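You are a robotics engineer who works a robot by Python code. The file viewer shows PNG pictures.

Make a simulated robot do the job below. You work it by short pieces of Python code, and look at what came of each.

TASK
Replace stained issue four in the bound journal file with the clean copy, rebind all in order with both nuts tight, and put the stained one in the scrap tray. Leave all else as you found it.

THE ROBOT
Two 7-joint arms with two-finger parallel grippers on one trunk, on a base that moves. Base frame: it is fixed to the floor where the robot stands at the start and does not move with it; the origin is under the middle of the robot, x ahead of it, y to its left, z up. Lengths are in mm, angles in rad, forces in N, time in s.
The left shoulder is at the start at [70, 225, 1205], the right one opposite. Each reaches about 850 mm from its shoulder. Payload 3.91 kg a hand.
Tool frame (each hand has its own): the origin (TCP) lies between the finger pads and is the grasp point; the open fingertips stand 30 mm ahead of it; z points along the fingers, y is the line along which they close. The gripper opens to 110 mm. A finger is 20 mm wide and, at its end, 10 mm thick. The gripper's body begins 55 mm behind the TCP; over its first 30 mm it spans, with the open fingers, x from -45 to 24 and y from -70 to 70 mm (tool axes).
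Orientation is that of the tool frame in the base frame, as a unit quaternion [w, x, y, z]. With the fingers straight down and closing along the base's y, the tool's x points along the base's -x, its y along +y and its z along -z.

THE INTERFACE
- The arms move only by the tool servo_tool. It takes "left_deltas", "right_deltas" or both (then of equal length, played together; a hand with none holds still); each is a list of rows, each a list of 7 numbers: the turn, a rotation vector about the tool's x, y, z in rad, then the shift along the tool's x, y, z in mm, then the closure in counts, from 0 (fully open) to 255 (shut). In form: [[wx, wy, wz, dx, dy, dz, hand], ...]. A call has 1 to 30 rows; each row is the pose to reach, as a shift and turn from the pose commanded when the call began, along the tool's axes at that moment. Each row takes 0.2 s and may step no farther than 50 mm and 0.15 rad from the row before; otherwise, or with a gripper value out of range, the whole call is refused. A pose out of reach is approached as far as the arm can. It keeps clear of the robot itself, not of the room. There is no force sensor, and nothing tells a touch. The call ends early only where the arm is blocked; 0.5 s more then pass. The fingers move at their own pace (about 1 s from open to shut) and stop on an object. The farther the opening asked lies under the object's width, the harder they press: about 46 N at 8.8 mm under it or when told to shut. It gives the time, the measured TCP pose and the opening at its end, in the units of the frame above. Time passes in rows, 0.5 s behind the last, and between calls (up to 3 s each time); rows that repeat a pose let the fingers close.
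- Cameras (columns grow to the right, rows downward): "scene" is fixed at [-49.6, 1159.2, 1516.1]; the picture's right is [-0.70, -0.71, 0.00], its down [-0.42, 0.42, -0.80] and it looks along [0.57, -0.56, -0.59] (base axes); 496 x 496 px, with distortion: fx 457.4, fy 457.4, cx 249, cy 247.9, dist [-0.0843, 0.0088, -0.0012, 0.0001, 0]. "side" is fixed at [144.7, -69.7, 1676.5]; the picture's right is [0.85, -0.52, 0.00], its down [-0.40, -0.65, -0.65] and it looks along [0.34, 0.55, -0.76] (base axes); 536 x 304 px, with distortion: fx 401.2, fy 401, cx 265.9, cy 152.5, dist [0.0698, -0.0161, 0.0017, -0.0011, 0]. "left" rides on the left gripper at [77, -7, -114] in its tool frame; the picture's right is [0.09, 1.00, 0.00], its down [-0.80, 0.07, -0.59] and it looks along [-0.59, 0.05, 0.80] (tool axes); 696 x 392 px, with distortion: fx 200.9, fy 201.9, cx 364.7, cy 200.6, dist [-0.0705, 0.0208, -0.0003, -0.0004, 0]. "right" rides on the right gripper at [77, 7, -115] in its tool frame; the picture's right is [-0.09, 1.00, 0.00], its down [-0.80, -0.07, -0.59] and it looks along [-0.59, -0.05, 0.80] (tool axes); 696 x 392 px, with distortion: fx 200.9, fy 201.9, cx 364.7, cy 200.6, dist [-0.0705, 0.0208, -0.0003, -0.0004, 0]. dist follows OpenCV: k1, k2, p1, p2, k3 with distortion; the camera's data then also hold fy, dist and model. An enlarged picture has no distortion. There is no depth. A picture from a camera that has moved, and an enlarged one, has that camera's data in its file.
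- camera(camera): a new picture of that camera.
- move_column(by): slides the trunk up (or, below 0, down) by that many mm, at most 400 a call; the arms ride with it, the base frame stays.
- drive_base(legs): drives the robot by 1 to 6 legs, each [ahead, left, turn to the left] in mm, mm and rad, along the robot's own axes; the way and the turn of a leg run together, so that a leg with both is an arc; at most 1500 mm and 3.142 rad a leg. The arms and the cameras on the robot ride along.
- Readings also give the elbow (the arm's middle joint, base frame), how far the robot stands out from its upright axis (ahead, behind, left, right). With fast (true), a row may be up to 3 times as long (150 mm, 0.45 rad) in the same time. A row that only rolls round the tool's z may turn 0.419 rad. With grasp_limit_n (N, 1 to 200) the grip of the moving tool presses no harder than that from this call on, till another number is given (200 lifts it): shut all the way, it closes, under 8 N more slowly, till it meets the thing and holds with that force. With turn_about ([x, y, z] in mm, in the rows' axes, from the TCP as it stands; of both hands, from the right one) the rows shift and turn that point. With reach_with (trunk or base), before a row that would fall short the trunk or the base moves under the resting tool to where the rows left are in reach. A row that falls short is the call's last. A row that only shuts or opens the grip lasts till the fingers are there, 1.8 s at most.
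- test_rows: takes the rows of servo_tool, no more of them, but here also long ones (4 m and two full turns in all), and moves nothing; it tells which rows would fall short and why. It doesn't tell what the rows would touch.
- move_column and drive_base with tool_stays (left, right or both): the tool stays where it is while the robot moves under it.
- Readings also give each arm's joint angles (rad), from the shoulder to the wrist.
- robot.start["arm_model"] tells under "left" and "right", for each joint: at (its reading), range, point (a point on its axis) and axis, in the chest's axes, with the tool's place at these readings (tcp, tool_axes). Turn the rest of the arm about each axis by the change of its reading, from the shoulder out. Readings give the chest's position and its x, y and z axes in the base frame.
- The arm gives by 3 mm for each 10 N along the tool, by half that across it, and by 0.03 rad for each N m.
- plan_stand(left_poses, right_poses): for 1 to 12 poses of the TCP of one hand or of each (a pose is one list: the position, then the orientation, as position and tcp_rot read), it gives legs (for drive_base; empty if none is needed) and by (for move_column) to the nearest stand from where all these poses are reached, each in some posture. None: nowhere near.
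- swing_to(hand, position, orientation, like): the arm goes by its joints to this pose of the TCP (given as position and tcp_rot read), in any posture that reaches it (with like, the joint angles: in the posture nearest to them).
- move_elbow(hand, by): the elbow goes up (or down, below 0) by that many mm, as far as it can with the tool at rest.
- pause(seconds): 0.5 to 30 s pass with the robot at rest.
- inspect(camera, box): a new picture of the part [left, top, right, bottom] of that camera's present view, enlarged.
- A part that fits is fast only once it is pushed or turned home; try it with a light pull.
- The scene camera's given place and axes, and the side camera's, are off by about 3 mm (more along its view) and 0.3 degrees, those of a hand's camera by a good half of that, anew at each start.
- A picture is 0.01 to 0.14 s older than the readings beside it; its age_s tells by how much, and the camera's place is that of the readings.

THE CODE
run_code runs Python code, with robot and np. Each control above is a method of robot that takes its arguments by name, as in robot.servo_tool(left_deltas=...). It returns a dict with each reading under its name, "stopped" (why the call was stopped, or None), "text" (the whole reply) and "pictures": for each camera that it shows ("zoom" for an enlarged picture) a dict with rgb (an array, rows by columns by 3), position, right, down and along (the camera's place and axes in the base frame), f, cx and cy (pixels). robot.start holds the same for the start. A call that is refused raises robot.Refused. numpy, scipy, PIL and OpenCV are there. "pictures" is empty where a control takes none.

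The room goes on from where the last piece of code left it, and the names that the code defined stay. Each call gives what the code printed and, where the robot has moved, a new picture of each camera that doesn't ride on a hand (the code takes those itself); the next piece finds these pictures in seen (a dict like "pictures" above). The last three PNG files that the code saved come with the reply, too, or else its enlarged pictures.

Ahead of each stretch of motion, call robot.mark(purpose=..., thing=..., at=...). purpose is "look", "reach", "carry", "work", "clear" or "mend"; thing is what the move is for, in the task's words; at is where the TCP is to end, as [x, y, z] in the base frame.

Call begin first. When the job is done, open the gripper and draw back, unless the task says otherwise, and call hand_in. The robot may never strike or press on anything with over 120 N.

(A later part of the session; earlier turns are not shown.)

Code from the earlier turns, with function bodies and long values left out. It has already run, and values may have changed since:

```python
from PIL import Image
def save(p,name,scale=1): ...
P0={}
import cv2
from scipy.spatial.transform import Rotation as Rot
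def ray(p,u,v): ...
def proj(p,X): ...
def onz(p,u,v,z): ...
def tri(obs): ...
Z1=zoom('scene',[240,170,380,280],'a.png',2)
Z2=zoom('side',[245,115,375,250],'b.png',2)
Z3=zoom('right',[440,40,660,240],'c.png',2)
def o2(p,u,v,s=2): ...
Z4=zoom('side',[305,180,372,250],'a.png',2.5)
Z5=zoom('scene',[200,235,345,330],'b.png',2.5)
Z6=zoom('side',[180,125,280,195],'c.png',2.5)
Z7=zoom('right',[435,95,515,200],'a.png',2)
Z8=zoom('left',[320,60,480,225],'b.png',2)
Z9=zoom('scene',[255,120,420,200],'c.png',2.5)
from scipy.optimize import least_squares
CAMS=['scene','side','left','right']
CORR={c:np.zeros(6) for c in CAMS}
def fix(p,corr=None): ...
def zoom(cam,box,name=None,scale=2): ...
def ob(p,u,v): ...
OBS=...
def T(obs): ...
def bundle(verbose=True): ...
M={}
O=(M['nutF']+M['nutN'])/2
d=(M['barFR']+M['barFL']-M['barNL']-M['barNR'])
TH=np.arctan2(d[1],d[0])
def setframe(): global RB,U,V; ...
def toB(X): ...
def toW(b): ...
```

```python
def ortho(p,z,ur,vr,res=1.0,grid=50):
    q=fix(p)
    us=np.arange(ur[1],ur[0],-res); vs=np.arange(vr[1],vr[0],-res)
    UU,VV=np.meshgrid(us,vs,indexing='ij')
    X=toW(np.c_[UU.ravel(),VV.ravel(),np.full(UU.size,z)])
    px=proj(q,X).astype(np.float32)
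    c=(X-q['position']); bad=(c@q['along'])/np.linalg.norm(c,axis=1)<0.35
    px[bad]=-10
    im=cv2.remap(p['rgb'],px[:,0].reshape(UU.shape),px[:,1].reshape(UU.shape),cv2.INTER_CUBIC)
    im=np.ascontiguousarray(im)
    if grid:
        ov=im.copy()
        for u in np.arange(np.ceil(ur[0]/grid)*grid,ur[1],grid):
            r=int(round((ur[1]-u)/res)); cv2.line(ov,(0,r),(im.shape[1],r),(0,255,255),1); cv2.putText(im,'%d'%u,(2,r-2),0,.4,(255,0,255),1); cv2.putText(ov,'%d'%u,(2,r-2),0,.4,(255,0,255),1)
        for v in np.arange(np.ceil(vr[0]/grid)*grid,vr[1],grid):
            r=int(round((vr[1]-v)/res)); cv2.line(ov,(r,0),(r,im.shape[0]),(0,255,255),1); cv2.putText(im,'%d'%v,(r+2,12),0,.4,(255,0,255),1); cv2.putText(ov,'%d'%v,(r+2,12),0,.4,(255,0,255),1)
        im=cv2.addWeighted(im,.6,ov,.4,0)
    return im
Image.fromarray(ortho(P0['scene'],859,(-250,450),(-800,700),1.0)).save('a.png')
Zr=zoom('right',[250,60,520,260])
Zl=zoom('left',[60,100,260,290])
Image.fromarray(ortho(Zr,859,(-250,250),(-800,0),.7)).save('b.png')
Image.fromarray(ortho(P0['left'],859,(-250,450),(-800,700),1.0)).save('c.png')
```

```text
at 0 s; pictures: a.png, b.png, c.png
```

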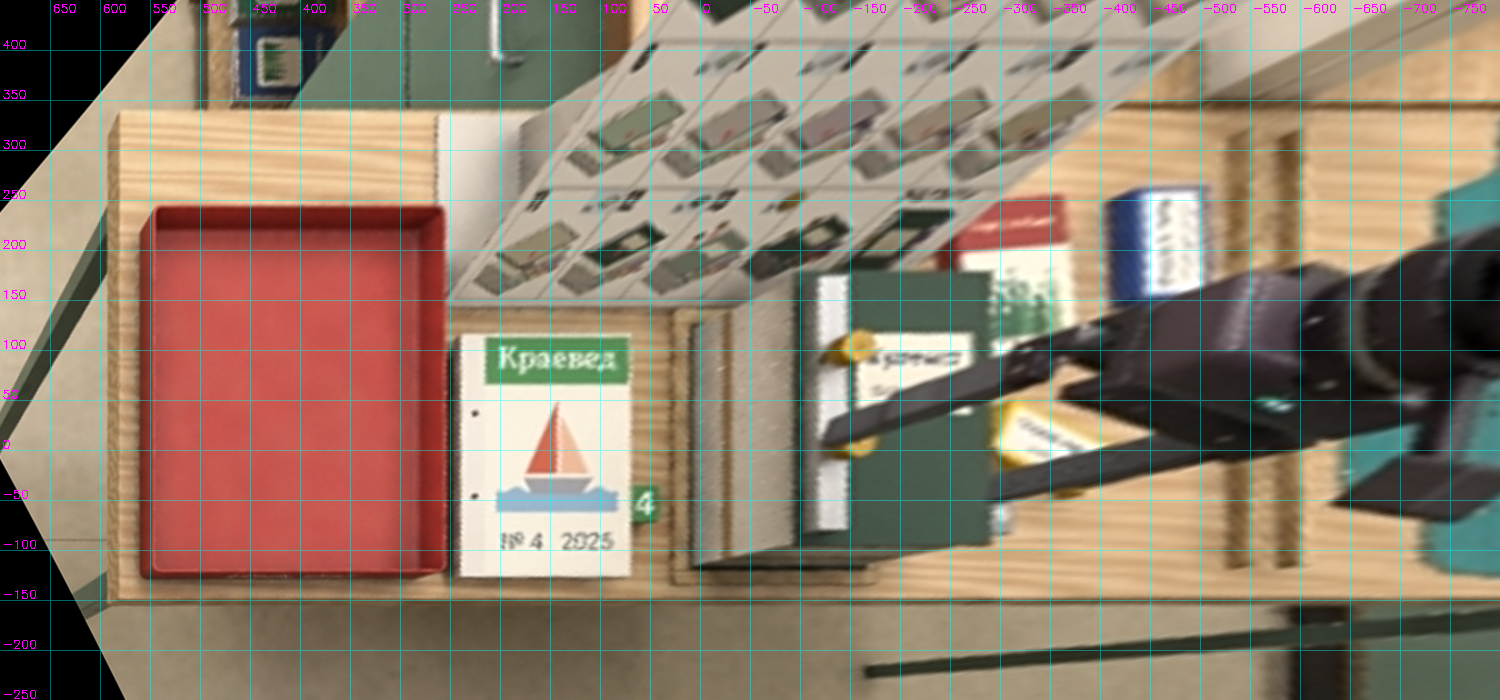

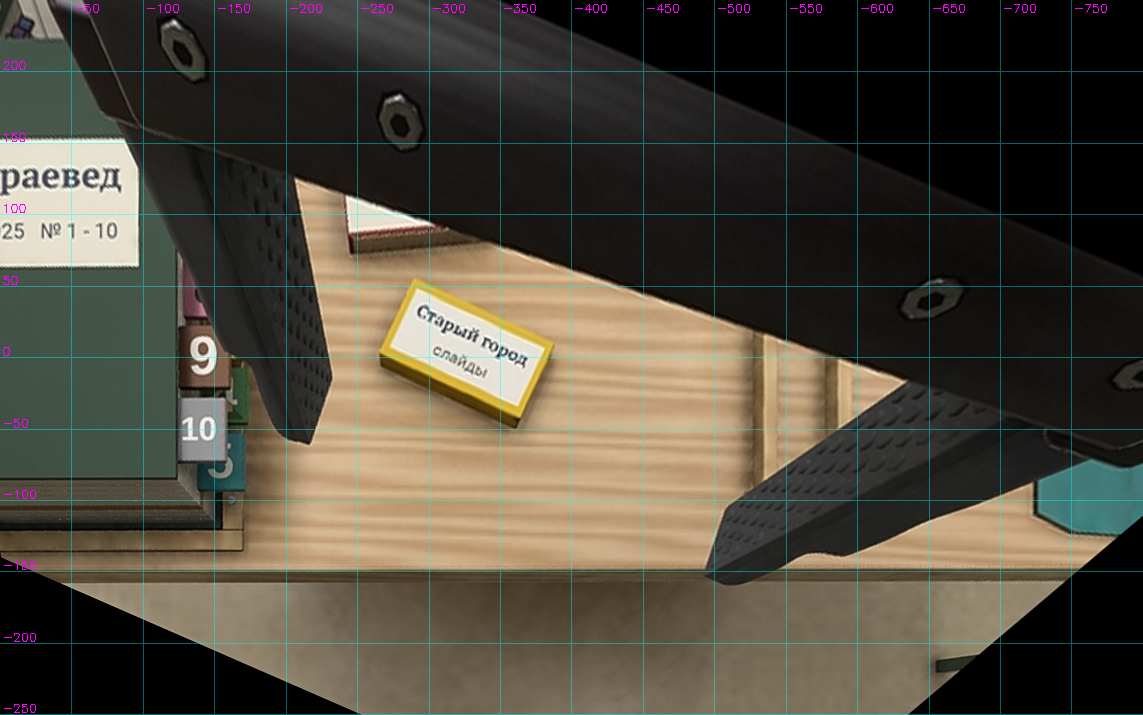

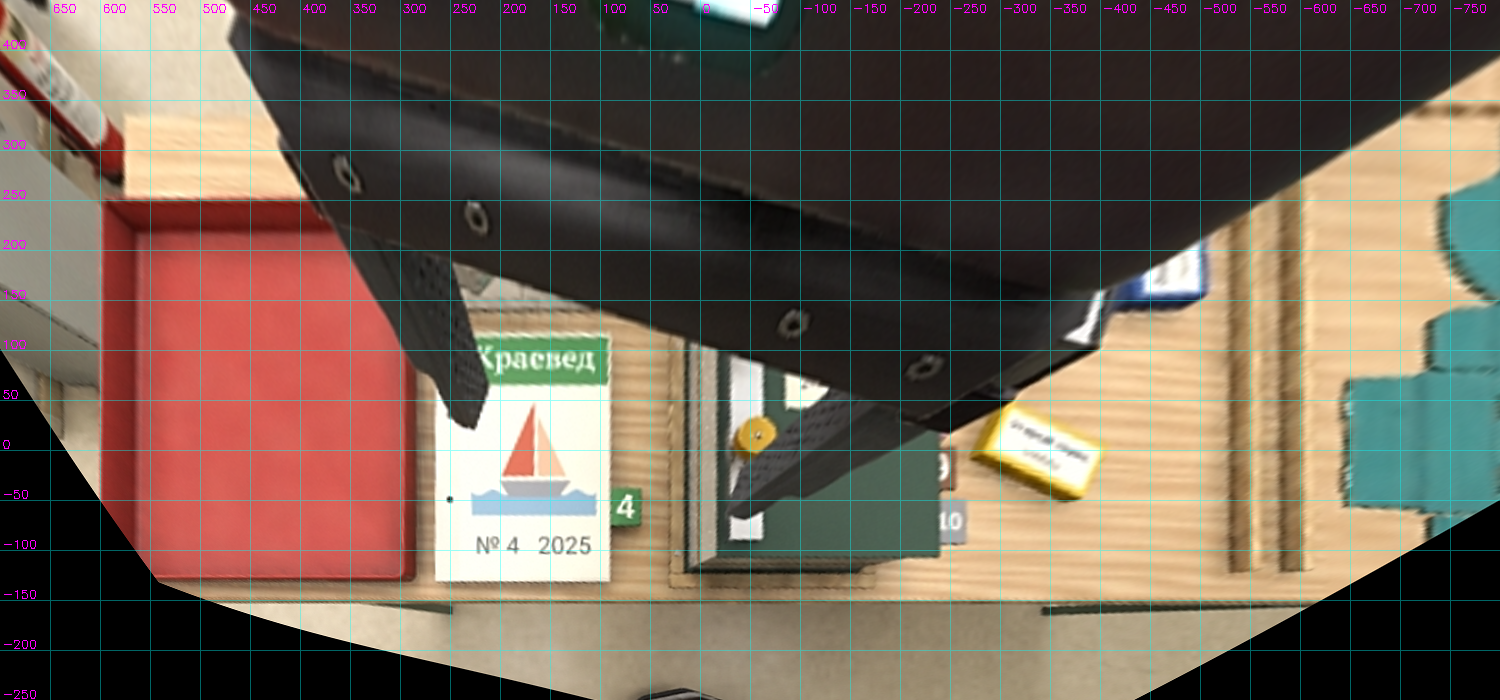

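```python
AM=robot.start['arm_model']
def fk(h,q,allp=False):
    m=AM[h]; R=np.eye(3); t=np.zeros(3); P=[];A=[]
    for i in range(7):
        a=np.array(m['axis'][i]); a=a/np.linalg.norm(a); p=np.array(m['point'][i])
        P.append(R@p+t);A.append(R@a)
        Ri=Rot.from_rotvec(a*(q[i]-m['at'][i])).as_matrix()
        t=R@(p-Ri@p)+t; R=R@Ri
    pos=R@np.array(m['tcp'])+t; Rt=R@Rot.from_matrix(np.array(m['tool_axes']).T).as_matrix()
    return (pos,Rt,np.array(P),np.array(A)) if allp else (pos,Rt)
def ik(h,pos,R,q0,w=.02):
    lo,hi=np.array(AM[h]['range']).T
    def f(q):
        p,r=fk(h,q); return np.r_[(p-pos)/100,Rot.from_matrix(r@R.T).as_rotvec()*2,w*(q-q0)]
    s=least_squares(f,np.clip(q0,lo+.06,hi-.06),bounds=(lo+.05,hi-.05))
    return s.x,np.linalg.norm(s.fun[:6])*100
def q2R(q): return Rot.from_quat([q[1],q[2],q[3],q[0]]).as_matrix()
def R2q(R): x=Rot.from_matrix(R).as_quat(); return [float(x[3]),float(x[0]),float(x[1]),float(x[2])]
def Rz(a): return Rot.from_rotvec([0,0,a]).as_matrix()
def Rdown(yaw): return Rz(yaw)@np.diag([-1.,1,-1])   # binder axes; yaw 0: camera toward the robot
s=robot.start
for h in ('left','right'):
    p,R=fk(h,s[h+'_joint angles']); C=np.array(s['chest axes']).T
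    print(h,C@p+s['chest position'],s[h+'_position'])
Zp=zoom('side',[260,0,445,150],'a.png',2); Zq=zoom('scene',[110,90,290,290],'b.png',2)
Zh=zoom('left',[425,105,470,150],'c.png',2); print(Zh['f'],Zh['rgb'].shape)
```

```text
left [ 384.67  499.36 1090.01] [387.6, 504.1, 1088.1]
right [ 434.92   63.06 1115.52] [439.2, 67.7, 1114.0]
1653.2 (390, 696, 3)
at 0 s; pictures: a.png, b.png, c.png
```

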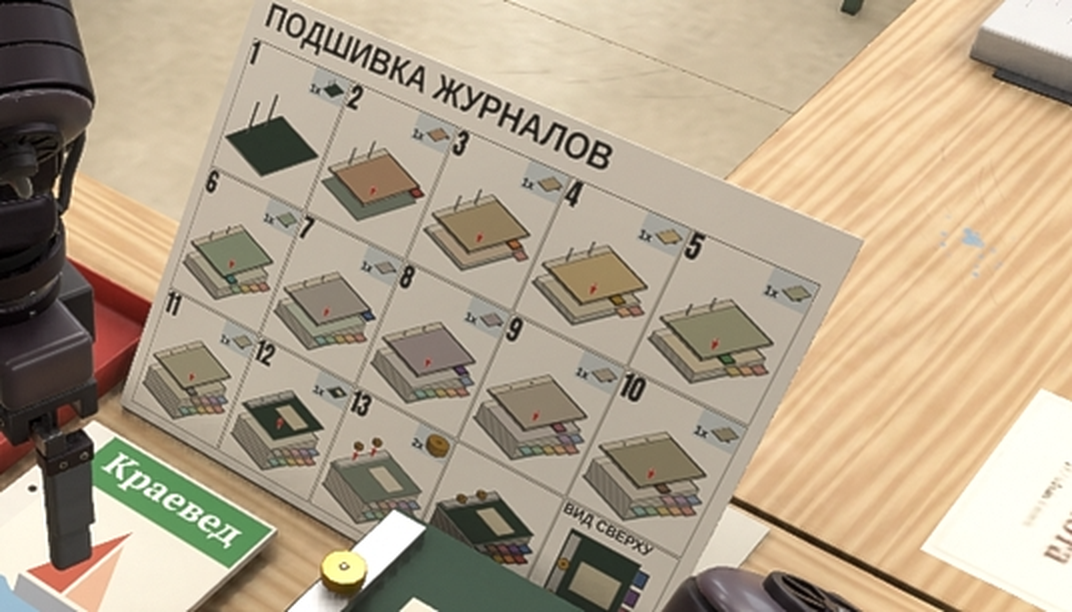

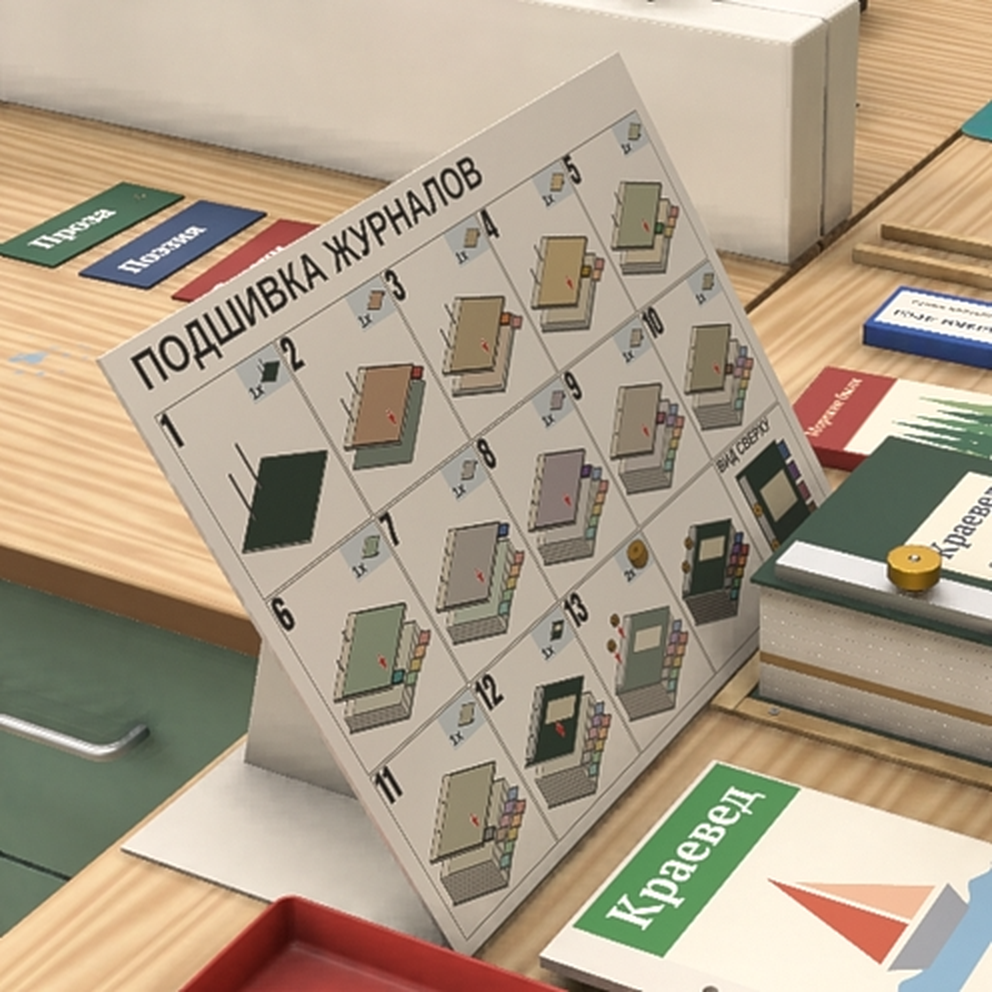

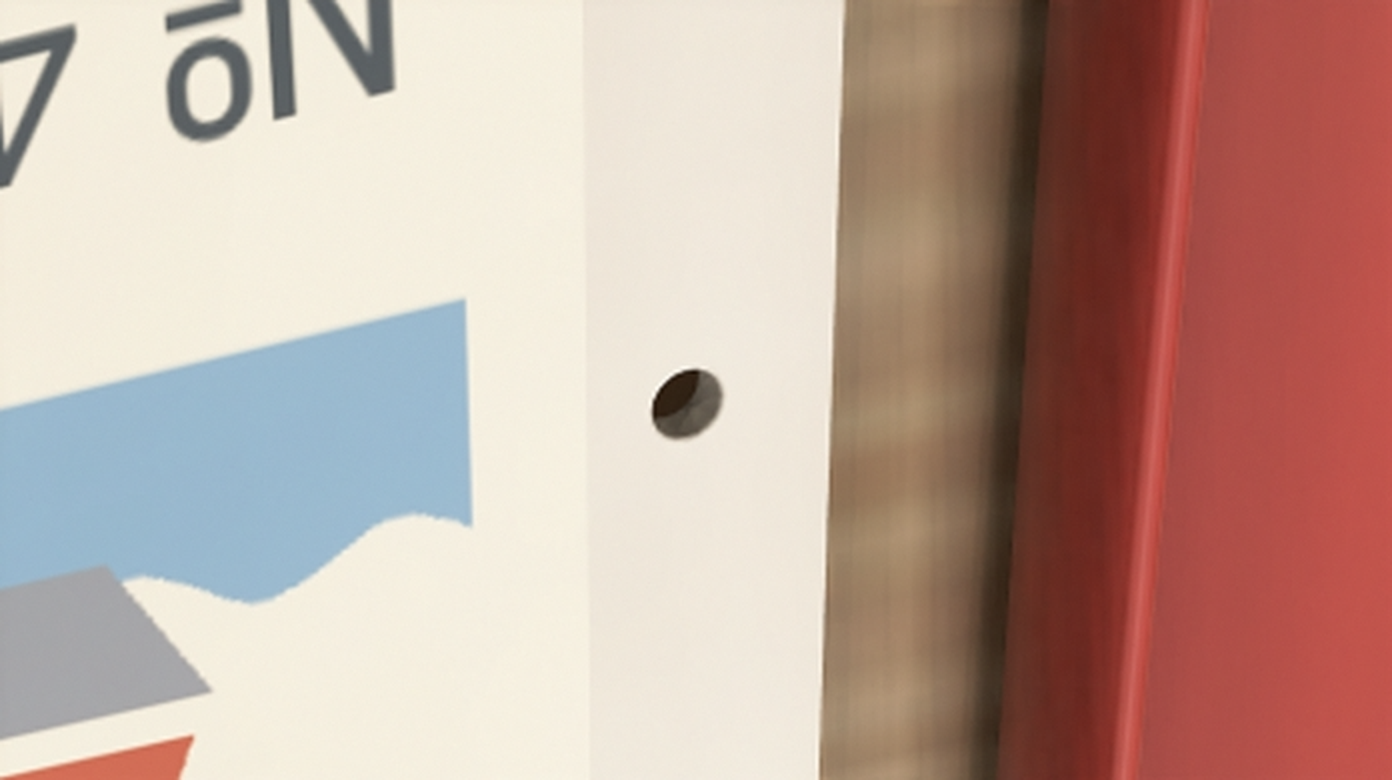

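```python
def PZ(p,u,v,z):
    _,a,b=ob(p,u,v); return toB(onz(fix(p),a,b,z))
def TB(*o): X,e=T([ob(*x) for x in o]); return toB(X),e
h=[PZ(Zh,*x,878) for x in [(652,410),(723,398),(692,369),(682,439)]]
print('hole',np.linalg.norm(h[0]-h[1]),np.linalg.norm(h[2]-h[3]),h)
print('poster TR',TB((Zp,864,241),(Zq,617,52)),'BL',TB((Zp,123,409),(Zq,463,955)))
for n,z,pp in [('t10',930.0,[(479,472),(589,549),(696,428),(584,358)]),('t9',923.2,[(602,334),(720,406),(817,291),(703,221)]),('t8',916.4,[(717,201),(839,280),(809,97)]),('t5',896,[(449,555),(567,633),(668,517)]),('t4',889,[(691,497),(787,386)])]:
    print(n,[PZ(Z4,*x,z) for x in pp])
for n,z,pp in [('t10',930.0,[(616,329),(637,476)]),('t9',923.2,[(628,502)]),('t5',896,[(553,277),(573,415),(688,228)]),('t4',889,[(569,438),(587,558)])]:
    print(n,[PZ(Z7,*x,z) for x in pp])
def PP(p,u,v,axis,val):
    _,a,b=ob(p,u,v); o,d=ray(fix(p),a,b); o=toB(o); d=d@RB
    return o+d*(val-o[axis])/d[axis]
print('spine corner', [PP(Z1,*x,1,13) for x in [(739,548),(725,642),(724,656),(719,707),(92,467),(92,481),(90,529)]])
print('clean thick',[PP(Z5,*x,1,258.9) for x in [(948,929),(946,946),(69,623),(70,640),(935,967),(100,677)]])
print('tab thick',[PP(Z6,*x,1,64.2) for x in [(922,560),(922,568),(1023,472),(1023,480)]])
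print('nut', [PP(Z1,*x,1,0) for x in [(275,345),(354,345)]], [PZ(Z6,*x,959.7) for x in [(1199,370),(1323,370),(1251,366),(1274,366)]])
```

```text
hole 6.666859182302413 6.642014025602512 [array([-55.34, 242.13, 878.  ]), array([-54.91, 248.79, 878.  ]), array([-58.41, 245.86, 878.  ]), array([-51.82, 244.97, 878.  ])]
poster TR (array([ 288.57, -154.27, 1124.18]), array([0.01, 0.01])) BL (array([138.78, 262.41, 864.87]), array([2.37, 2.37]))
t10 [array([-109.17, -155.02,  930.  ]), array([-109.48, -180.78,  930.  ]), array([ -73.95, -181.78,  930.  ]), array([ -74.75, -156.11,  930.  ])]
t9 [array([ -63.76, -153.96,  923.2 ]), array([ -62.65, -181.14,  923.2 ]), array([ -27.52, -181.44,  923.2 ]), array([ -28.1 , -154.61,  923.2 ])]
t8 [array([ -17.67, -152.37,  916.4 ]), array([ -17.97, -181.94,  916.4 ]), array([  16.83, -152.83,  916.4 ])]
t5 [array([-109.93, -152.51,  896.  ]), array([-109.18, -180.33,  896.  ]), array([ -74.65, -181.22,  896.  ])]
t4 [array([ -63.8 , -180.75,  889.  ]), array([ -29.02, -181.55,  889.  ])]
t10 [array([-109.51, -181.45,  930.  ]), array([ -73.57, -181.15,  930.  ])]
t9 [array([ -63.38, -181.5 ,  923.2 ])]
t5 [array([-109.99, -181.84,  896.  ]), array([ -74.42, -182.17,  896.  ]), array([-109.08, -152.78,  896.  ])]
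t4 [array([ -64.67, -181.83,  889.  ]), array([ -28.59, -182.1 ,  889.  ])]
spine corner [array([-117.21,   13.  ,  928.36]), array([-117.41,   13.  ,  890.61]), array([-117.8 ,   13.  ,  884.97]), array([-118.78,   13.  ,  863.97]), array([117.31,  13.  , 889.98]), array([117.25,  13.  , 884.01]), array([117.86,  13.  , 862.99])]
clean thick [array([-132.43,  258.9 ,  877.9 ]), array([-132.44,  258.9 ,  872.41]), array([102.18, 258.9 , 877.88]), array([102.22, 258.9 , 872.22]), array([-130.42,  258.9 ,  864.62]), array([ 93.93, 258.9 , 863.16])]
tab thick [array([-79.28,  64.2 , 876.96]), array([-79.4 ,  64.2 , 874.04]), array([-43.75,  64.2 , 874.71]), array([-43.79,  64.2 , 871.73])]
nut [array([ 54.24,   0.  , 951.02]), array([ 25.42,   0.  , 958.9 ])] [array([-49.19,   9.71, 959.7 ]), array([-32.32, -10.42, 959.7 ]), array([-41.26,   1.95, 959.7 ]), array([-38.12,  -1.79, 959.7 ])]
at 0 s; pictures: none, as the robot has not moved
```

```python
def Rhor(yaw=0,pitch=0,camside=-1):
    # fingers along +u (pitch>0: down), closing vertical; camera toward camside*v
    z=np.array([1.,0,0]); x=np.array([0,camside,0.]); y=np.cross(z,x)
    return Rz(yaw)@Rot.from_rotvec([0,pitch,0]).as_matrix()@np.c_[x,y,z]
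def chk(stand,h,poses,q0):
    q=np.array(q0); 
    for n,p,R in poses:
        pc=np.array(p)-np.array([stand[0]+1.4,stand[1]+2.5,1204+stand[2]])
        p0,R0=fk(h,q); rv=Rot.from_matrix(R@R0.T).as_rotvec()
        for t in np.linspace(0,1,8)[1:]:
            q,e=ik(h,p0+(pc-p0)*t,Rot.from_rotvec(rv*t).as_matrix()@R0,q)
        el=fk(h,q,True)[2][3]+np.array([stand[0],stand[1],1204+stand[2]])
        print(h,n,q,'err %.1f'%e,'elbow',el.round())
Lp=[('nutN',(-40,0,977),Rdown(0)),('nutF',(40,0,977),Rdown(0)),('park',(80,62,892),Rdown(-np.pi/2)),('tab4',(-46,-167,914),Rdown(-np.pi/2)),('tab4up',(-46,-167,1010),Rdown(-np.pi/2)),('tray',(0,330,895),Rdown(-np.pi/2)),('clean',(-61,79,902),Rdown(-np.pi/2))]
for st in [(-540,-145,0),(-560,-160,-60)]:
    print(st)
    chk(st,'left',Lp,s['left_joint angles'])
    for cs in (-1,1):
        Rp=[('mid',(-200,-300,1050),Rot.from_rotvec([0,-.7,0]).as_matrix()@Rdown(-cs*.8)),('pre',(-200,-200,950),Rhor(0,0,cs)),('hook',(-100,-167,945),Rhor(0,0,cs)),('grip',(-70,-65,935),Rhor(0,0,cs)),('up',(-70,-65,1000),Rhor(0,0,cs)),('hold',(-70,-400,1000),Rhor(0,0,cs))]
        chk(st,'right',Rp,s['right_joint angles'])
```

```text
(-540, -145, 0)
left nutN [-1.1   2.52  1.07  1.78 -1.2   0.31  2.71] err 20.3 elbow [-244.  238. 1312.]
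left nutF [-1.1   2.52  1.    1.63 -1.05  0.33  2.59] err 54.6 elbow [-244.  239. 1311.]
left park [-1.1   2.52  0.7   1.56 -0.73  0.32  0.97] err 72.5 elbow [-244.  242. 1306.]
left tab4 [-1.1   2.52  0.96  2.01 -0.72  0.15  1.39] err 124.0 elbow [-244.  239. 1310.]
left tab4up [-1.1   2.52  1.21  1.95 -0.97  0.26  1.41] err 103.2 elbow [-244.  237. 1315.]
left tray [-1.1   2.38  0.39  1.21 -0.86  0.59  0.46] err 0.0 elbow [-267.  278. 1290.]
left clean [-1.06  2.52  0.71  1.8  -0.96  0.29  1.08] err 0.0 elbow [-248.  242. 1315.]
right mid [ 2.92 -0.25 -2.21  2.46 -0.78  0.13 -2.95] err 88.9 elbow [-400. -282. 1481.]
right pre [ 2.23 -0.35 -2.41  2.46 -1.42 -0.88 -2.95] err 154.6 elbow [-246. -257. 1363.]
right hook [ 2.16 -0.35 -2.52  2.29 -1.42 -1.04 -2.95] err 143.3 elbow [-235. -259. 1347.]
right grip [ 1.98 -0.35 -2.52  2.03 -1.42 -1.24 -2.95] err 181.6 elbow [-213. -259. 1300.]
right up [ 2.24 -0.35 -2.4   2.19 -1.42 -1.09 -2.95] err 172.8 elbow [-248. -257. 1364.]
right hold [ 2.43 -0.35 -2.52  2.46 -1.42 -0.56 -2.95] err 139.5 elbow [-282. -259. 1405.]
right mid [ 2.31  0.57 -1.89  2.46 -1.42 -0.01 -2.05] err 62.9 elbow [-276. -520. 1375.]
right pre [ 2.26 -0.35 -2.3   2.45 -1.42 -0.8  -0.32] err 121.7 elbow [-252. -256. 1370.]
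right hook [ 2.02 -0.35 -2.49  2.08 -1.42 -1.04 -0.49] err 79.8 elbow [-218. -258. 1312.]
right grip [ 1.21 -0.01 -1.93  1.64 -1.02 -1.96 -1.79] err 0.1 elbow [-195. -351. 1094.]
right up [ 1.27  0.07 -1.79  1.81 -0.94 -1.96 -2.02] err 0.0 elbow [-188. -376. 1111.]
right hold [ 1.82  0.75 -2.52  2.27 -1.42 -1.96 -1.02] err 11.1 elbow [-249. -568. 1244.]
(-560, -160, -60)
left nutN [-1.1   2.52  1.22  1.65 -1.4   0.36  2.57] err 16.6 elbow [-265.  222. 1255.]
left nutF [-1.1   2.52  1.15  1.51 -1.24  0.36  2.47] err 53.2 elbow [-264.  223. 1253.]
left park [-1.1   2.52  0.83  1.44 -0.92  0.38  0.86] err 62.9 elbow [-264.  226. 1248.]
left tab4 [-1.1   2.52  1.1   1.93 -0.88  0.23  1.36] err 106.0 elbow [-264.  223. 1253.]
left tab4up [-1.1   2.52  1.35  1.86 -1.13  0.33  1.34] err 96.6 elbow [-265.  222. 1257.]
left tray [-1.1   2.4   0.52  1.03 -1.11  0.65  0.26] err 0.0 elbow [-283.  258. 1233.]
left clean [-1.01  2.45  0.84  1.73 -1.15  0.37  0.96] err 0.0 elbow [-283.  241. 1263.]
right mid [ 2.92 -0.06 -2.05  2.46 -1.02  0.2  -2.95] err 90.1 elbow [-419. -353. 1433.]
right pre [ 2.46 -0.35 -2.21  2.46 -1.42 -0.64 -2.95] err 140.8 elbow [-311. -270. 1351.]
right hook [ 2.3  -0.35 -2.5   2.32 -1.42 -1.08 -2.95] err 135.0 elbow [-277. -274. 1318.]
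right grip [ 2.15 -0.35 -2.45  2.1  -1.42 -1.18 -2.95] err 180.4 elbow [-254. -273. 1284.]
right up [ 2.41 -0.35 -2.31  2.22 -1.42 -1.   -2.95] err 171.4 elbow [-300. -271. 1341.]
right hold [ 2.55 -0.35 -2.52  2.46 -1.42 -0.6  -2.95] err 121.4 elbow [-325. -274. 1365.]
right mid [ 2.48  0.65 -1.8   2.46 -1.42  0.15 -2.12] err 37.3 elbow [-337. -555. 1338.]
right pre [ 2.49 -0.35 -2.13  2.46 -1.42 -0.59 -0.33] err 97.7 elbow [-319. -269. 1358.]
right hook [ 2.22 -0.35 -2.37  2.12 -1.42 -0.91 -0.52] err 62.9 elbow [-265. -272. 1301.]
right grip [ 1.89 -0.35 -2.25  1.7  -1.42 -1.12 -0.91] err 55.8 elbow [-228. -270. 1220.]
right up [ 2.18 -0.35 -2.17  1.85 -1.42 -0.89 -0.84] err 50.0 elbow [-261. -269. 1293.]
right hold [ 2.07  0.69 -2.52  2.36 -1.42 -1.73 -1.03] err 10.7 elbow [-276. -569. 1244.]
at 0 s; pictures: none, as the robot has not moved
```

```python
def rodv(a,ang):
    K=np.array([[0,-a[2],a[1]],[a[2],0,-a[0]],[-a[1],a[0],0]])
    return np.eye(3)+np.sin(ang)[:,None,None]*K+(1-np.cos(ang))[:,None,None]*(K@K)
MOD={}
for h in AM:
    m=AM[h]; ax=np.array(m['axis']); ax/=np.linalg.norm(ax,axis=1)[:,None]
    MOD[h]=(ax,np.array(m['point']),np.array(m['at']),np.array(m['tcp']),Rot.from_matrix(np.array(m['tool_axes']).T).as_matrix(),np.array(m['range']))
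def fkv(h,Q):
    ax,pt,at,tcp,Rt,rg=MOD[h]; n=len(Q); R=np.tile(np.eye(3),(n,1,1)); t=np.zeros((n,3)); P=np.zeros((n,7,3)); A=np.zeros((n,7,3))
    for i in range(7):
        P[:,i]=R@pt[i]+t; A[:,i]=R@ax[i]; Ri=rodv(ax[i],Q[:,i]-at[i])
        t=np.einsum('nij,nj->ni',R,pt[i]-Ri@pt[i])+t; R=R@Ri
    return R@tcp+t,R@Rt,P,A
def jac(p,P,A): return np.concatenate([np.cross(A,p[:,None]-P)/200,A],2).transpose(0,2,1)
def ikall(h,pos,R,n=150,it=60,seed=0,Q=None):
    rg=MOD[h][5]; rs=np.random.RandomState(seed)
    if Q is None: Q=rs.uniform(rg[:,0],rg[:,1],(n,7))
    for k in range(it):
        p,r,P,A=fkv(h,Q); e=np.c_[(pos-p)/200,Rot.from_matrix(R@r.transpose(0,2,1)).as_rotvec()]
        J=jac(p,P,A); dq=np.einsum('nji,nj->ni',J,np.linalg.solve(J@J.transpose(0,2,1)+.003*np.eye(6),e[...,None])[...,0])
        dq/=np.maximum(1,np.abs(dq).max(1)/.5)[:,None]; Q=Q+dq
        Q[:,6]=(Q[:,6]+np.pi)%(2*np.pi)-np.pi
        Q[:,:6]=np.clip(Q[:,:6],rg[:6,0],rg[:6,1])
    ok=np.linalg.norm(e,axis=1)<.004; Q=Q[ok]
    mg=np.minimum(Q-rg[:,0],rg[:,1]-Q)[:,:6].min(1) if len(Q) else np.array([])
    return Q,mg,P[ok][:,3]
def best(st,h,p,R,show=True,n=''):
    c=np.array([st[0]+1.4,st[1]+2.5,1204+st[2]])
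    Q,mg,E=ikall(h,np.array(p)-c,R)
    if not len(Q):
        if show: print(h,n,'none')
        return -1
    i=mg.argmax()
    if show: print(h,n,len(Q),'margin %.2f'%mg[i],Q[i],'elbow',(E[i]+c).round())
    return mg[i]
Rq=[('hook',(-100,-167,945)),('grip',(-70,-65,935)),('up',(-70,-65,1000)),('hold',(-70,-400,1000))]
for st in [(-540,-145,0),(-540,-145,150),(-620,-145,0),(-620,-145,150),(-620,-145,-150)]:
    print(st)
    for n,p,R in Lp: best(st,'left',p,R,n=n)
    for n,p in Rq: best(st,'right',p,Rhor(0,0,1),n=n)
```

```text
(-540, -145, 0)
left nutN 32 margin 0.31 [ 2.1   0.48 -2.19  1.7  -1.15  0.42  2.74] elbow [-230.  202. 1334.]
left nutF 33 margin 0.31 [ 2.01  0.29 -2.25  1.29 -1.15  0.55  2.55] elbow [-203.  150. 1319.]
left park 56 margin 0.30 [ 1.73  0.31 -2.19  0.97 -1.17  0.45  0.7 ] elbow [-184.  156. 1241.]
left tab4 24 margin 0.30 [ 1.83  0.04 -2.03  1.39 -1.17  0.34  1.36] elbow [-180.   72. 1274.]
left tab4up 23 margin 0.40 [ 2.16  0.   -2.16  1.47 -1.04  0.65  1.47] elbow [-218.   63. 1364.]
left tray 72 margin 0.38 [1.8  0.09 2.17 1.14 1.09 0.46 1.88] elbow [-180.  122. 1262.]
left clean 43 margin 0.29 [ 1.98  0.7  -2.28  1.78 -1.09  0.22  1.02] elbow [-248.  260. 1290.]
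right hook 77 margin 0.50 [-0.24  0.14 -0.95  2.01  0.95 -0.02  1.35] elbow [-532. -396.  910.]
right grip 82 margin 0.31 [ 0.04 -0.09 -1.14  1.62  1.15 -0.06  1.43] elbow [-453. -324.  907.]
right up 79 margin 0.27 [ 0.07 -0.13 -1.15  1.78  1.18 -0.15  1.25] elbow [-444. -313.  910.]
right hold 81 margin 0.22 [ 0.47  1.28 -1.47  2.29  1.22 -0.46  2.2 ] elbow [-423. -652. 1110.]
(-540, -145, 150)
left nutN 59 margin 0.41 [ 1.7   0.46 -2.15  1.55 -1.05  0.13  2.66] elbow [-197.  197. 1380.]
left nutF 69 margin 0.33 [ 1.59  0.3  -2.07  1.09 -1.14  0.24  2.42] elbow [-180.  150. 1352.]
left park 103 margin 0.53 [ 0.81  0.12 -0.17  0.61 -0.92 -1.31 -0.64] elbow [-242.  114. 1165.]
left tab4 82 margin 0.36 [ 1.43 -0.03 -2.02  1.1  -1.11  0.07  1.17] elbow [-177.   54. 1305.]
left tab4up 48 margin 0.35 [ 1.71  0.01 -2.07  1.32 -1.12  0.26  1.33] elbow [-174.   66. 1388.]
left tray 109 margin 0.55 [ 0.56  0.39  0.41  0.83 -0.87 -1.46 -1.26] elbow [-310.  202. 1133.]
left clean 75 margin 0.43 [ 1.43  0.68 -2.01  1.5  -1.03 -0.07  0.82] elbow [-232.  255. 1313.]
right hook 78 margin 0.48 [-0.23  0.08 -0.87  1.51  0.9   0.26  1.7 ] elbow [-527. -378. 1058.]
right grip 55 margin 0.24 [ 0.12 -0.16 -1.22  0.99  1.23  0.07  1.95] elbow [-429. -303. 1064.]
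right up 80 margin 0.30 [ 0.06 -0.1  -1.16  1.33  1.16  0.04  1.69] elbow [-447. -322. 1058.]
right hold 96 margin 0.64 [-0.32  0.74 -0.63  1.87  0.82  0.03  2.11] elbow [-529. -564. 1131.]
(-620, -145, 0)
left nutN 33 margin 0.31 [ 2.01  0.29 -2.25  1.29 -1.15  0.55  2.55] elbow [-283.  150. 1319.]
left nutF 80 margin 0.16 [ 1.78 -0.05 -2.4   0.52 -1.3   0.83  2.17] elbow [-257.   51. 1254.]
left park 56 margin 0.39 [ 1.09  0.    0.02  0.52 -0.34 -1.62 -1.25] elbow [-277.   82. 1085.]
left tab4 40 margin 0.25 [ 1.78 -0.15 -2.19  0.93 -1.15  0.55  1.13] elbow [-263.   19. 1257.]
left tab4up 24 margin 0.22 [ 1.98 -0.15 -2.17  0.96 -1.25  0.71  1.1 ] elbow [-278.   18. 1312.]
left tray 83 margin 0.40 [ 1.11  0.29  0.11  0.45  1.06 -1.6  -2.94] elbow [-286.  169. 1098.]
left clean 38 margin 0.22 [ 1.77  0.57 -2.05  1.36 -1.24  0.24  0.78] elbow [-294.  227. 1249.]
right hook 89 margin 0.52 [ 0.    0.12 -0.9   1.83  0.92 -0.17  1.48] elbow [-538. -391.  904.]
right grip 86 margin 0.34 [ 1.49 -0.07 -2.21  1.53 -0.39 -1.64 -2.12] elbow [-256. -334. 1168.]
right up 86 margin 0.36 [ 1.6   0.03 -2.2   1.69  0.15 -1.65 -2.66] elbow [-252. -362. 1202.]
right hold 80 margin 0.44 [ 0.83  1.19 -1.62  2.08  1.02 -0.59  2.43] elbow [-456. -641. 1114.]
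(-620, -145, 150)
left nutN 69 margin 0.33 [ 1.59  0.3  -2.07  1.09 -1.14  0.24  2.42] elbow [-260.  150. 1352.]
left nutF 101 margin 0.39 [ 1.02 -0.01 -0.11  0.47 -0.89 -1.45  0.95] elbow [-286.   75. 1216.]
left park none
left tab4 61 margin 0.20 [ 0.95 -0.2  -0.54  0.46 -1.08 -1.2  -0.04] elbow [-305.   10. 1199.]
left tab4up 61 margin 0.24 [ 1.61 -0.16 -2.09  0.79 -1.2   0.39  1.02] elbow [-259.   14. 1357.]
left tray none
left clean 87 margin 0.43 [ 1.43  0.47 -2.04  1.09 -1.03  0.13  0.69] elbow [-280.  198. 1308.]
right hook 82 margin 0.49 [ 0.06  0.09 -0.97  1.3   0.97  0.09  1.87] elbow [-523. -379. 1055.]
right grip 51 margin 0.20 [ 0.68 -0.2  -2.13  0.63  1.25 -0.9   2.66] elbow [-378. -293. 1122.]
right up 74 margin 0.28 [ 0.36 -0.11 -1.28  1.08  1.18 -0.2   1.94] elbow [-443. -317. 1079.]
right hold 74 margin 0.82 [-0.11  0.63 -0.59  1.7   0.65 -0.01  2.13] elbow [-563. -538. 1104.]
(-620, -145, -150)
left nutN 35 margin 0.18 [ 2.31  0.16 -2.38  1.18 -1.28  0.92  2.42] elbow [-323.  114. 1247.]
left nutF none
left park 49 margin 0.20 [ 1.46 -0.1  -0.2   0.25  0.92 -1.81 -2.36] elbow [-254.   47. 1044.]
left tab4 19 margin 0.21 [ 2.14 -0.19 -2.31  0.98 -1.16  0.92  1.16] elbow [-300.    7. 1201.]
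left tab4up 16 margin 0.02 [ 2.24 -0.38 -2.55  0.68 -1.4   1.32  0.83] elbow [-327.  -43. 1211.]
left tray 23 margin 0.07 [ 1.49  0.51  0.39  0.15 -1.35 -1.93 -0.77] elbow [-294.  233. 1055.]
left clean 37 margin 0.22 [ 2.23  0.47 -2.33  1.42 -1.24  0.64  0.83] elbow [-328.  201. 1214.]
right hook 84 margin 0.39 [ 0.16 -0.01 -0.9   2.11  1.05 -0.47  1.09] elbow [-491. -350.  760.]
right grip 88 margin 0.36 [ 1.63  0.16 -1.95  1.82 -0.   -1.64 -2.77] elbow [-254. -401. 1066.]
right up 87 margin 0.37 [ 1.6   0.23 -1.74  1.87 -0.05 -1.64 -2.93] elbow [-256. -420. 1061.]
right hold 110 margin 0.19 [-0.49  2.26  0.01  2.32  0.66 -0.97 -2.97] elbow [-446. -602. 1213.]
at 0 s; pictures: none, as the robot has not moved
```

```python
Rq2=[('hook',(-105,-167,945),0),('grip',(-90,-62,930),0.07),('up',(-90,-62,1000),-.07),('hold',(-90,-350,1000),-.07)]
for u0 in (-520,-560,-600):
  for v0 in (-170,-120,-70):
    for dz in (0,70,140):
        st=(u0,v0,dz)
        ml=[best(st,'left',p,R,False) for n,p,R in Lp if n in('nutF','tab4','tab4up','tray','clean','park')]
        mr=[best(st,'right',p,Rhor(0,pt,1),False) for n,p,pt in Rq2]
        print(st,np.array(ml),np.array(mr))
Zf=zoom('scene',[295,135,375,220],'a.png',2.5)
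Zg=zoom('side',[165,40,275,145],'b.png',2.5)
Zi=zoom('right',[200,150,320,290],'c.png',2)
```

```text
(-520, -170, 0) [0.29 0.25 0.32 0.39 0.38 0.27] [0.47 0.23 0.23 0.17]
(-520, -170, 70) [0.23 0.39 0.37 0.35 0.38 0.37] [0.49 0.24 0.25 0.37]
(-520, -170, 140) [0.37 0.51 0.44 0.35 0.47 0.43] [0.45 0.2  0.23 0.58]
(-520, -120, 0) [0.33 0.23 0.3  0.36 0.36 0.33] [0.41 0.33 0.34 0.15]
(-520, -120, 70) [0.35 0.38 0.34 0.32 0.39 0.35] [0.6  0.36 0.35 0.35]
(-520, -120, 140) [0.31 0.46 0.33 0.32 0.43 0.43] [0.57 0.34 0.36 0.57]
(-520, -70, 0) [0.34 0.24 0.23 0.2  0.27 0.37] [0.34 0.46 0.45 0.17]
(-520, -70, 70) [0.26 0.38 0.22 0.23 0.35 0.35] [0.53 0.47 0.49 0.37]
(-520, -70, 140) [0.38 0.42 0.19 0.21 0.42 0.46] [0.66 0.41 0.47 0.59]
(-560, -170, 0) [0.23 0.26 0.32 0.36 0.32 0.31] [0.46 0.23 0.22 0.26]
(-560, -170, 70) [0.31 0.4  0.39 0.29 0.37 0.34] [0.46 0.24 0.25 0.44]
(-560, -170, 140) [0.36 0.5  0.4  0.36 0.61 0.45] [0.45 0.19 0.22 0.66]
(-560, -120, 0) [0.27 0.26 0.29 0.28 0.37 0.3 ] [0.48 0.35 0.34 0.25]
(-560, -120, 70) [0.29 0.41 0.3  0.27 0.38 0.33] [0.58 0.36 0.36 0.43]
(-560, -120, 140) [0.32 0.46 0.26 0.31 0.54 0.46] [0.54 0.32 0.35 0.65]
(-560, -70, 0) [0.28 0.26 0.16 0.16 0.3  0.36] [0.41 0.44 0.42 0.26]
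(-560, -70, 70) [0.28 0.39 0.14 0.17 0.34 0.33] [0.6  0.47 0.46 0.45]
(-560, -70, 140) [0.33 0.38 0.1  0.15 0.47 0.44] [0.64 0.43 0.42 0.66]
(-600, -170, 0) [0.14 0.4  0.33 0.23 0.34 0.2 ] [0.43 0.31 0.23 0.36]
(-600, -170, 70) [0.25 0.46 0.35 0.3  0.5  0.34] [0.48 0.24 0.23 0.53]
(-600, -170, 140) [ 0.37 -1.    0.32  0.37  0.4   0.43] [0.42 0.18 0.2  0.74]
(-600, -120, 0) [0.21 0.41 0.23 0.2  0.31 0.27] [0.56 0.36 0.35 0.35]
(-600, -120, 70) [0.29 0.4  0.2  0.23 0.45 0.34] [0.58 0.35 0.36 0.52]
(-600, -120, 140) [ 0.35 -1.    0.17  0.22  0.58  0.41] [0.52 0.32 0.34 0.72]
(-600, -70, 0) [0.16 0.35 0.02 0.02 0.33 0.33] [0.49 0.45 0.41 0.37]
(-600, -70, 70) [0.25 0.32 0.03 0.03 0.34 0.34] [0.68 0.43 0.47 0.54]
(-600, -70, 140) [ 0.3  -1.    0.05  0.01  0.59  0.45] [0.64 0.44 0.45 0.74]
at 0 s; pictures: a.png, b.png, c.png
```

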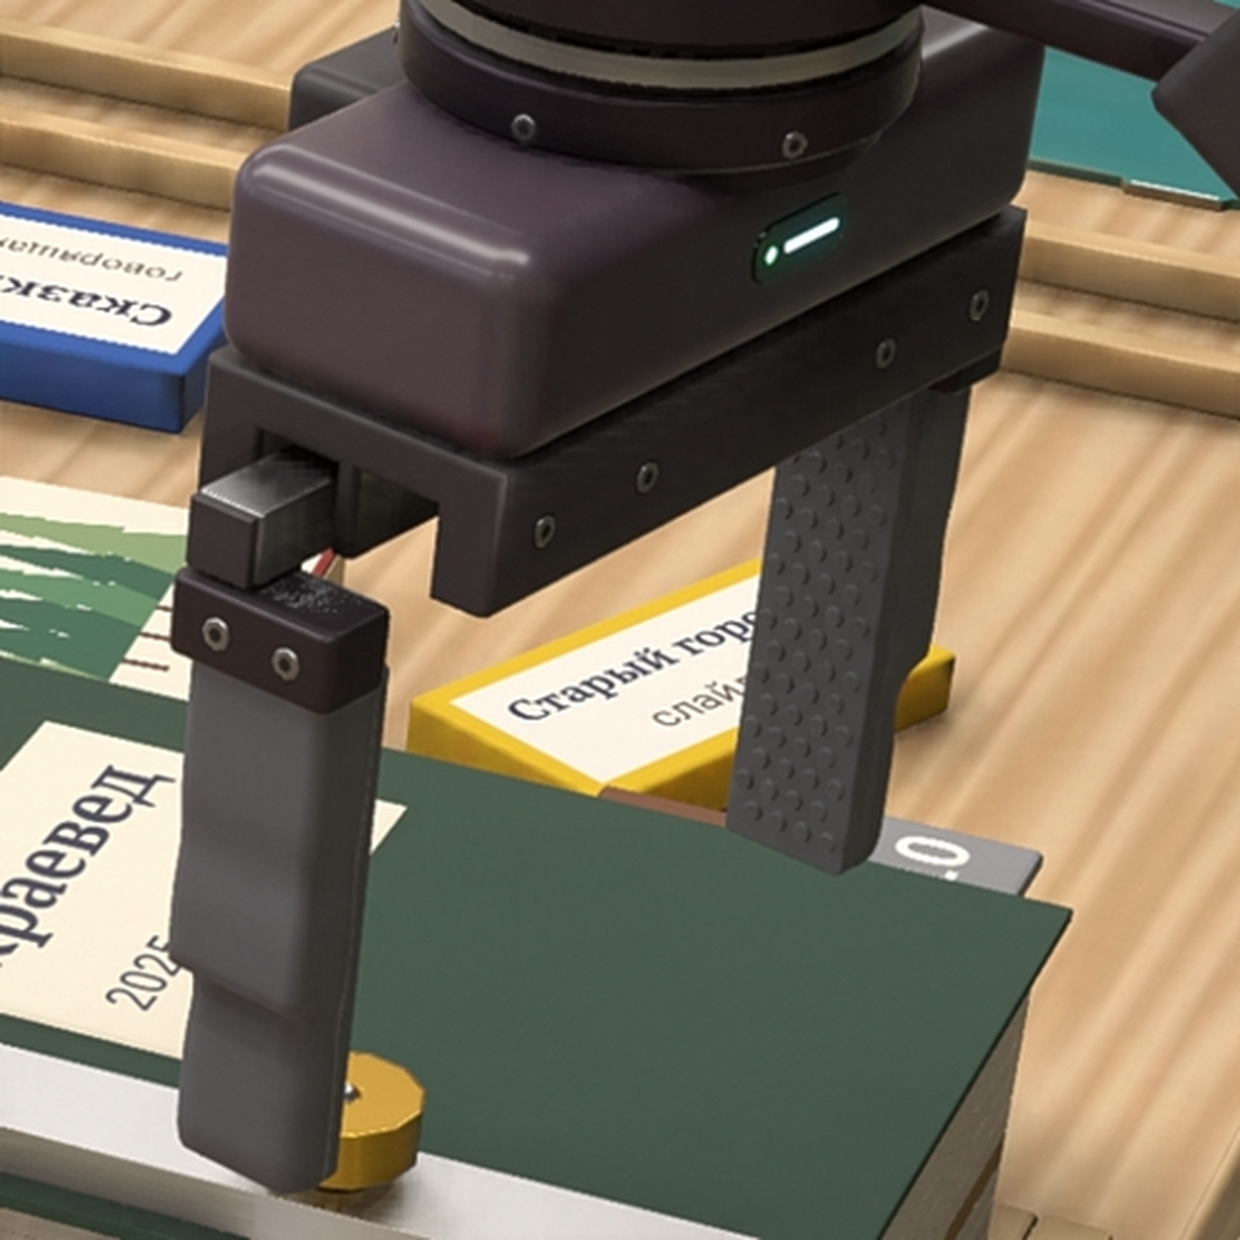

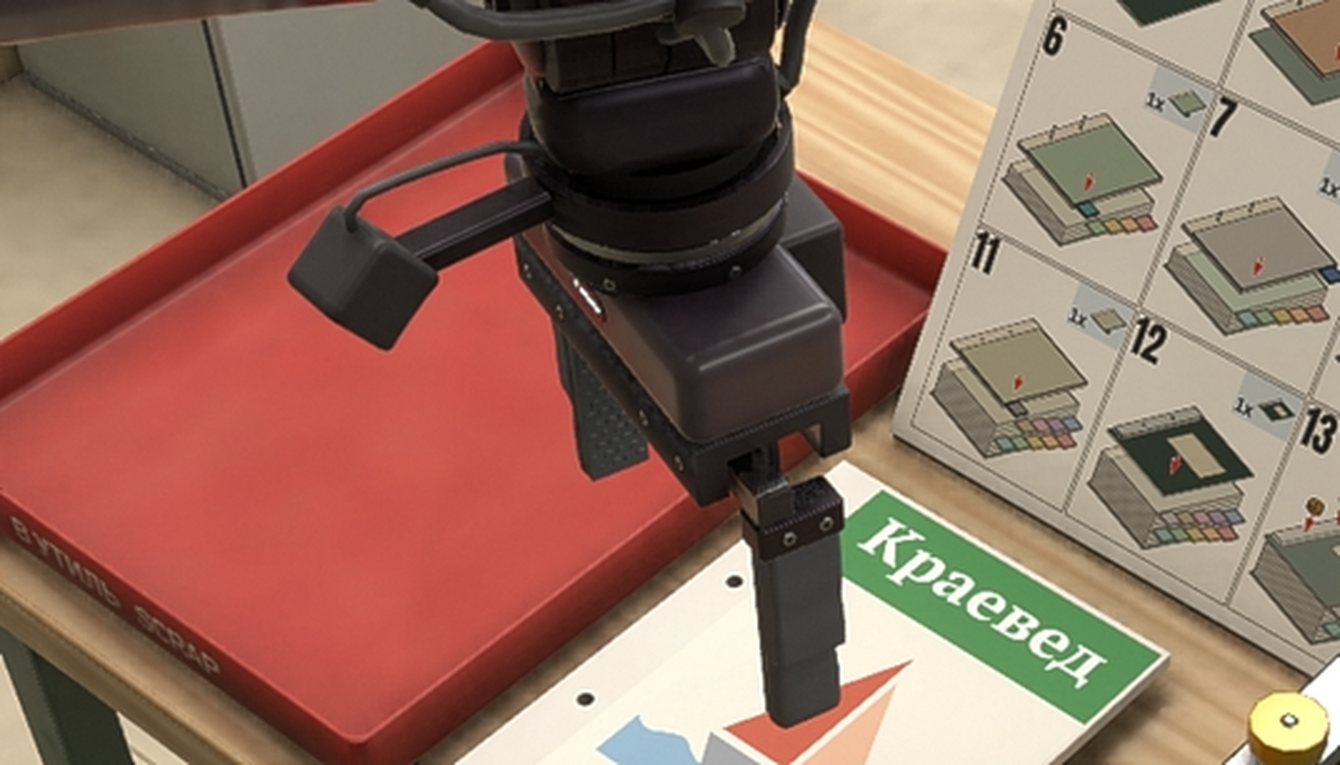

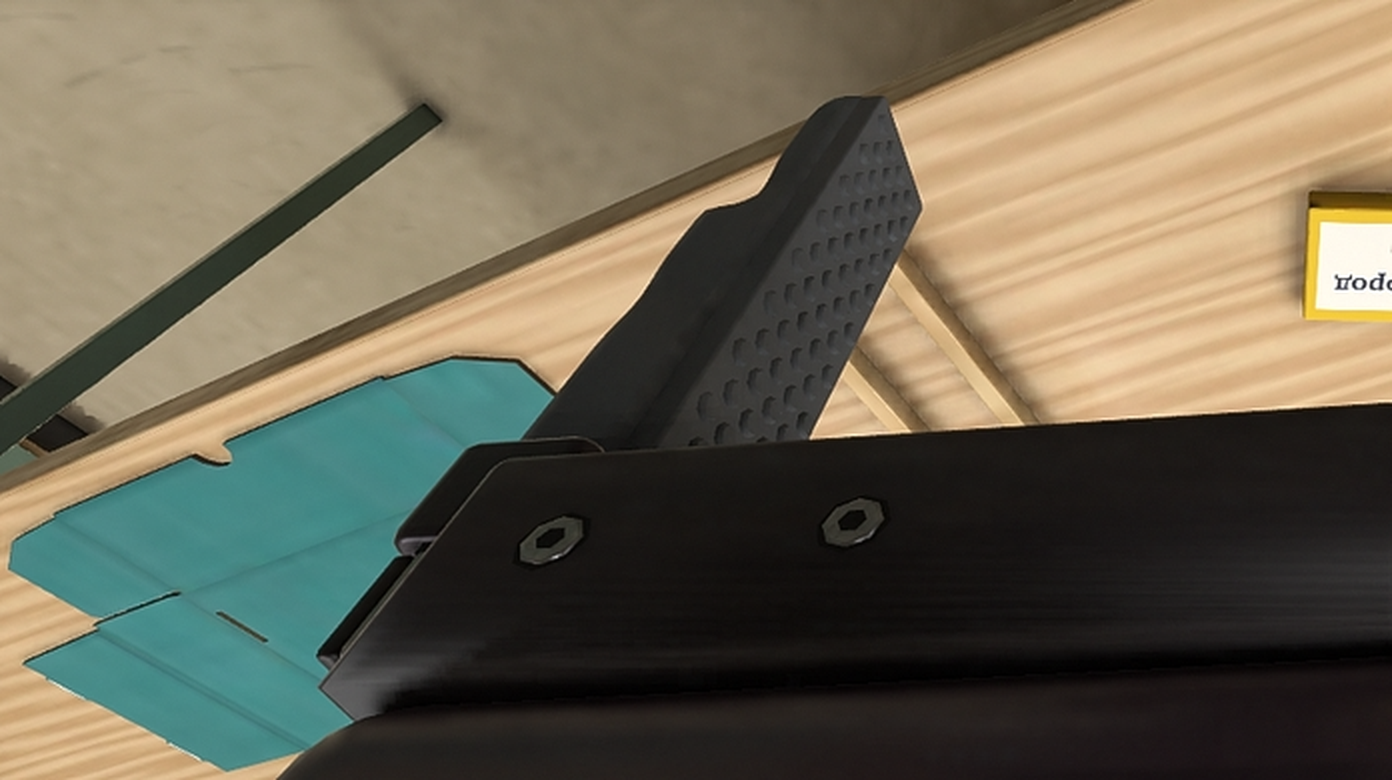

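```python
def toolpt(p,u,v,h,rd,axis,val):
    _,a,b=ob(p,u,v); o,d=ray(fix(p),a,b); R=q2R(rd[h+'_tcp_rot']); o=(o-rd[h+'_position'])@R; d=d@R
    return o+d*(val-o[axis])/d[axis]
for x in [(886,97),(858,97),(832,100),(785,155),(758,196),(706,211),(640,295),(580,365),(525,438),(660,447)]:
    print(x,toolpt(Zi,*x,'right',s,0,10))
print('other tip corner',toolpt(Zi,922,208,'right',s,0,-10))
print('carrier',toolpt(Zi,468,447,'right',s,0,12),toolpt(Zi,397,540,'right',s,0,12))
print('housing',toolpt(Zi,497,463,'right',s,0,24),toolpt(Zi,321,686,'right',s,0,24))
Rl=q2R(s['left_tcp_rot'])
for n,a,b in [('tipA',(842,875),None),('tipB',(726,827),None)]:
    print(n,toolpt(Zf,*a,'left',s,1,-55))
print('housing scene',[toolpt(Zf,*a,'left',s,0,24) for a in [(484,616),(503,476),(1026,210),(1008,360)]])
print('tip side',toolpt(Zg,593,480,'left',s,1,55),toolpt(Zg,648,458,'left',s,1,55))
```

```text
(886, 97) [ 10.   -55.95  26.19]
(858, 97) [ 10.   -60.29  26.92]
(832, 100) [ 10.   -64.01  26.61]
(785, 155) [ 10.   -64.95  11.  ]
(758, 196) [ 10.   -64.46   0.77]
(706, 211) [ 10.   -69.92  -1.94]
(640, 295) [ 10.   -69.8  -18.91]
(580, 365) [ 10.   -70.27 -30.52]
(525, 438) [ 10.   -69.91 -40.88]
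(660, 447) [ 10.   -55.74 -43.2 ]
other tip corner [-10.   -57.05  28.15]
carrier [ 12.   -72.48 -43.8 ] [ 12.   -71.75 -54.45]
housing [ 24.   -54.03 -58.71] [ 24.   -53.79 -76.38]
tipA [  9.77 -55.    28.45]
tipB [ -9.93 -55.    28.71]
housing scene [array([ 24.  ,  58.95, -58.92]), array([ 24.  ,  58.28, -77.26]), array([ 24.  , -51.33, -76.71]), array([ 24.  , -52.85, -55.24])]
tip side [ 7.59 55.   29.15] [-11.29  55.    29.13]
at 0 s; pictures: none, as the robot has not moved
```

```python
ZFl=zoom('left',[270,135,455,215],'a.png',2); ZFr=zoom('right',[270,135,455,215],'b.png',2)
for z,h in ((ZFl,'left'),(ZFr,'right')):
    R=q2R(s[h+'_tcp_rot'])
    for X in [(10,-55,30),(-10,-55,30),(10,55,30),(-10,55,30)]:
        print(h,X,(proj(z,np.array(s[h+'_position'])+R@X)+.5)*2-.5)
```

```text
left (10, -55, 30) [195.14 225.68]
left (-10, -55, 30) [217.11 396.04]
left (10, 55, 30) [1242.2   309.42]
left (-10, 55, 30) [1190.28  468.32]
right (10, -55, 30) [208.81 317.  ]
right (-10, -55, 30) [258.67 473.63]
right (10, 55, 30) [1243.67  233.19]
right (-10, 55, 30) [1221.48  401.32]
at 0 s; pictures: a.png, b.png
```

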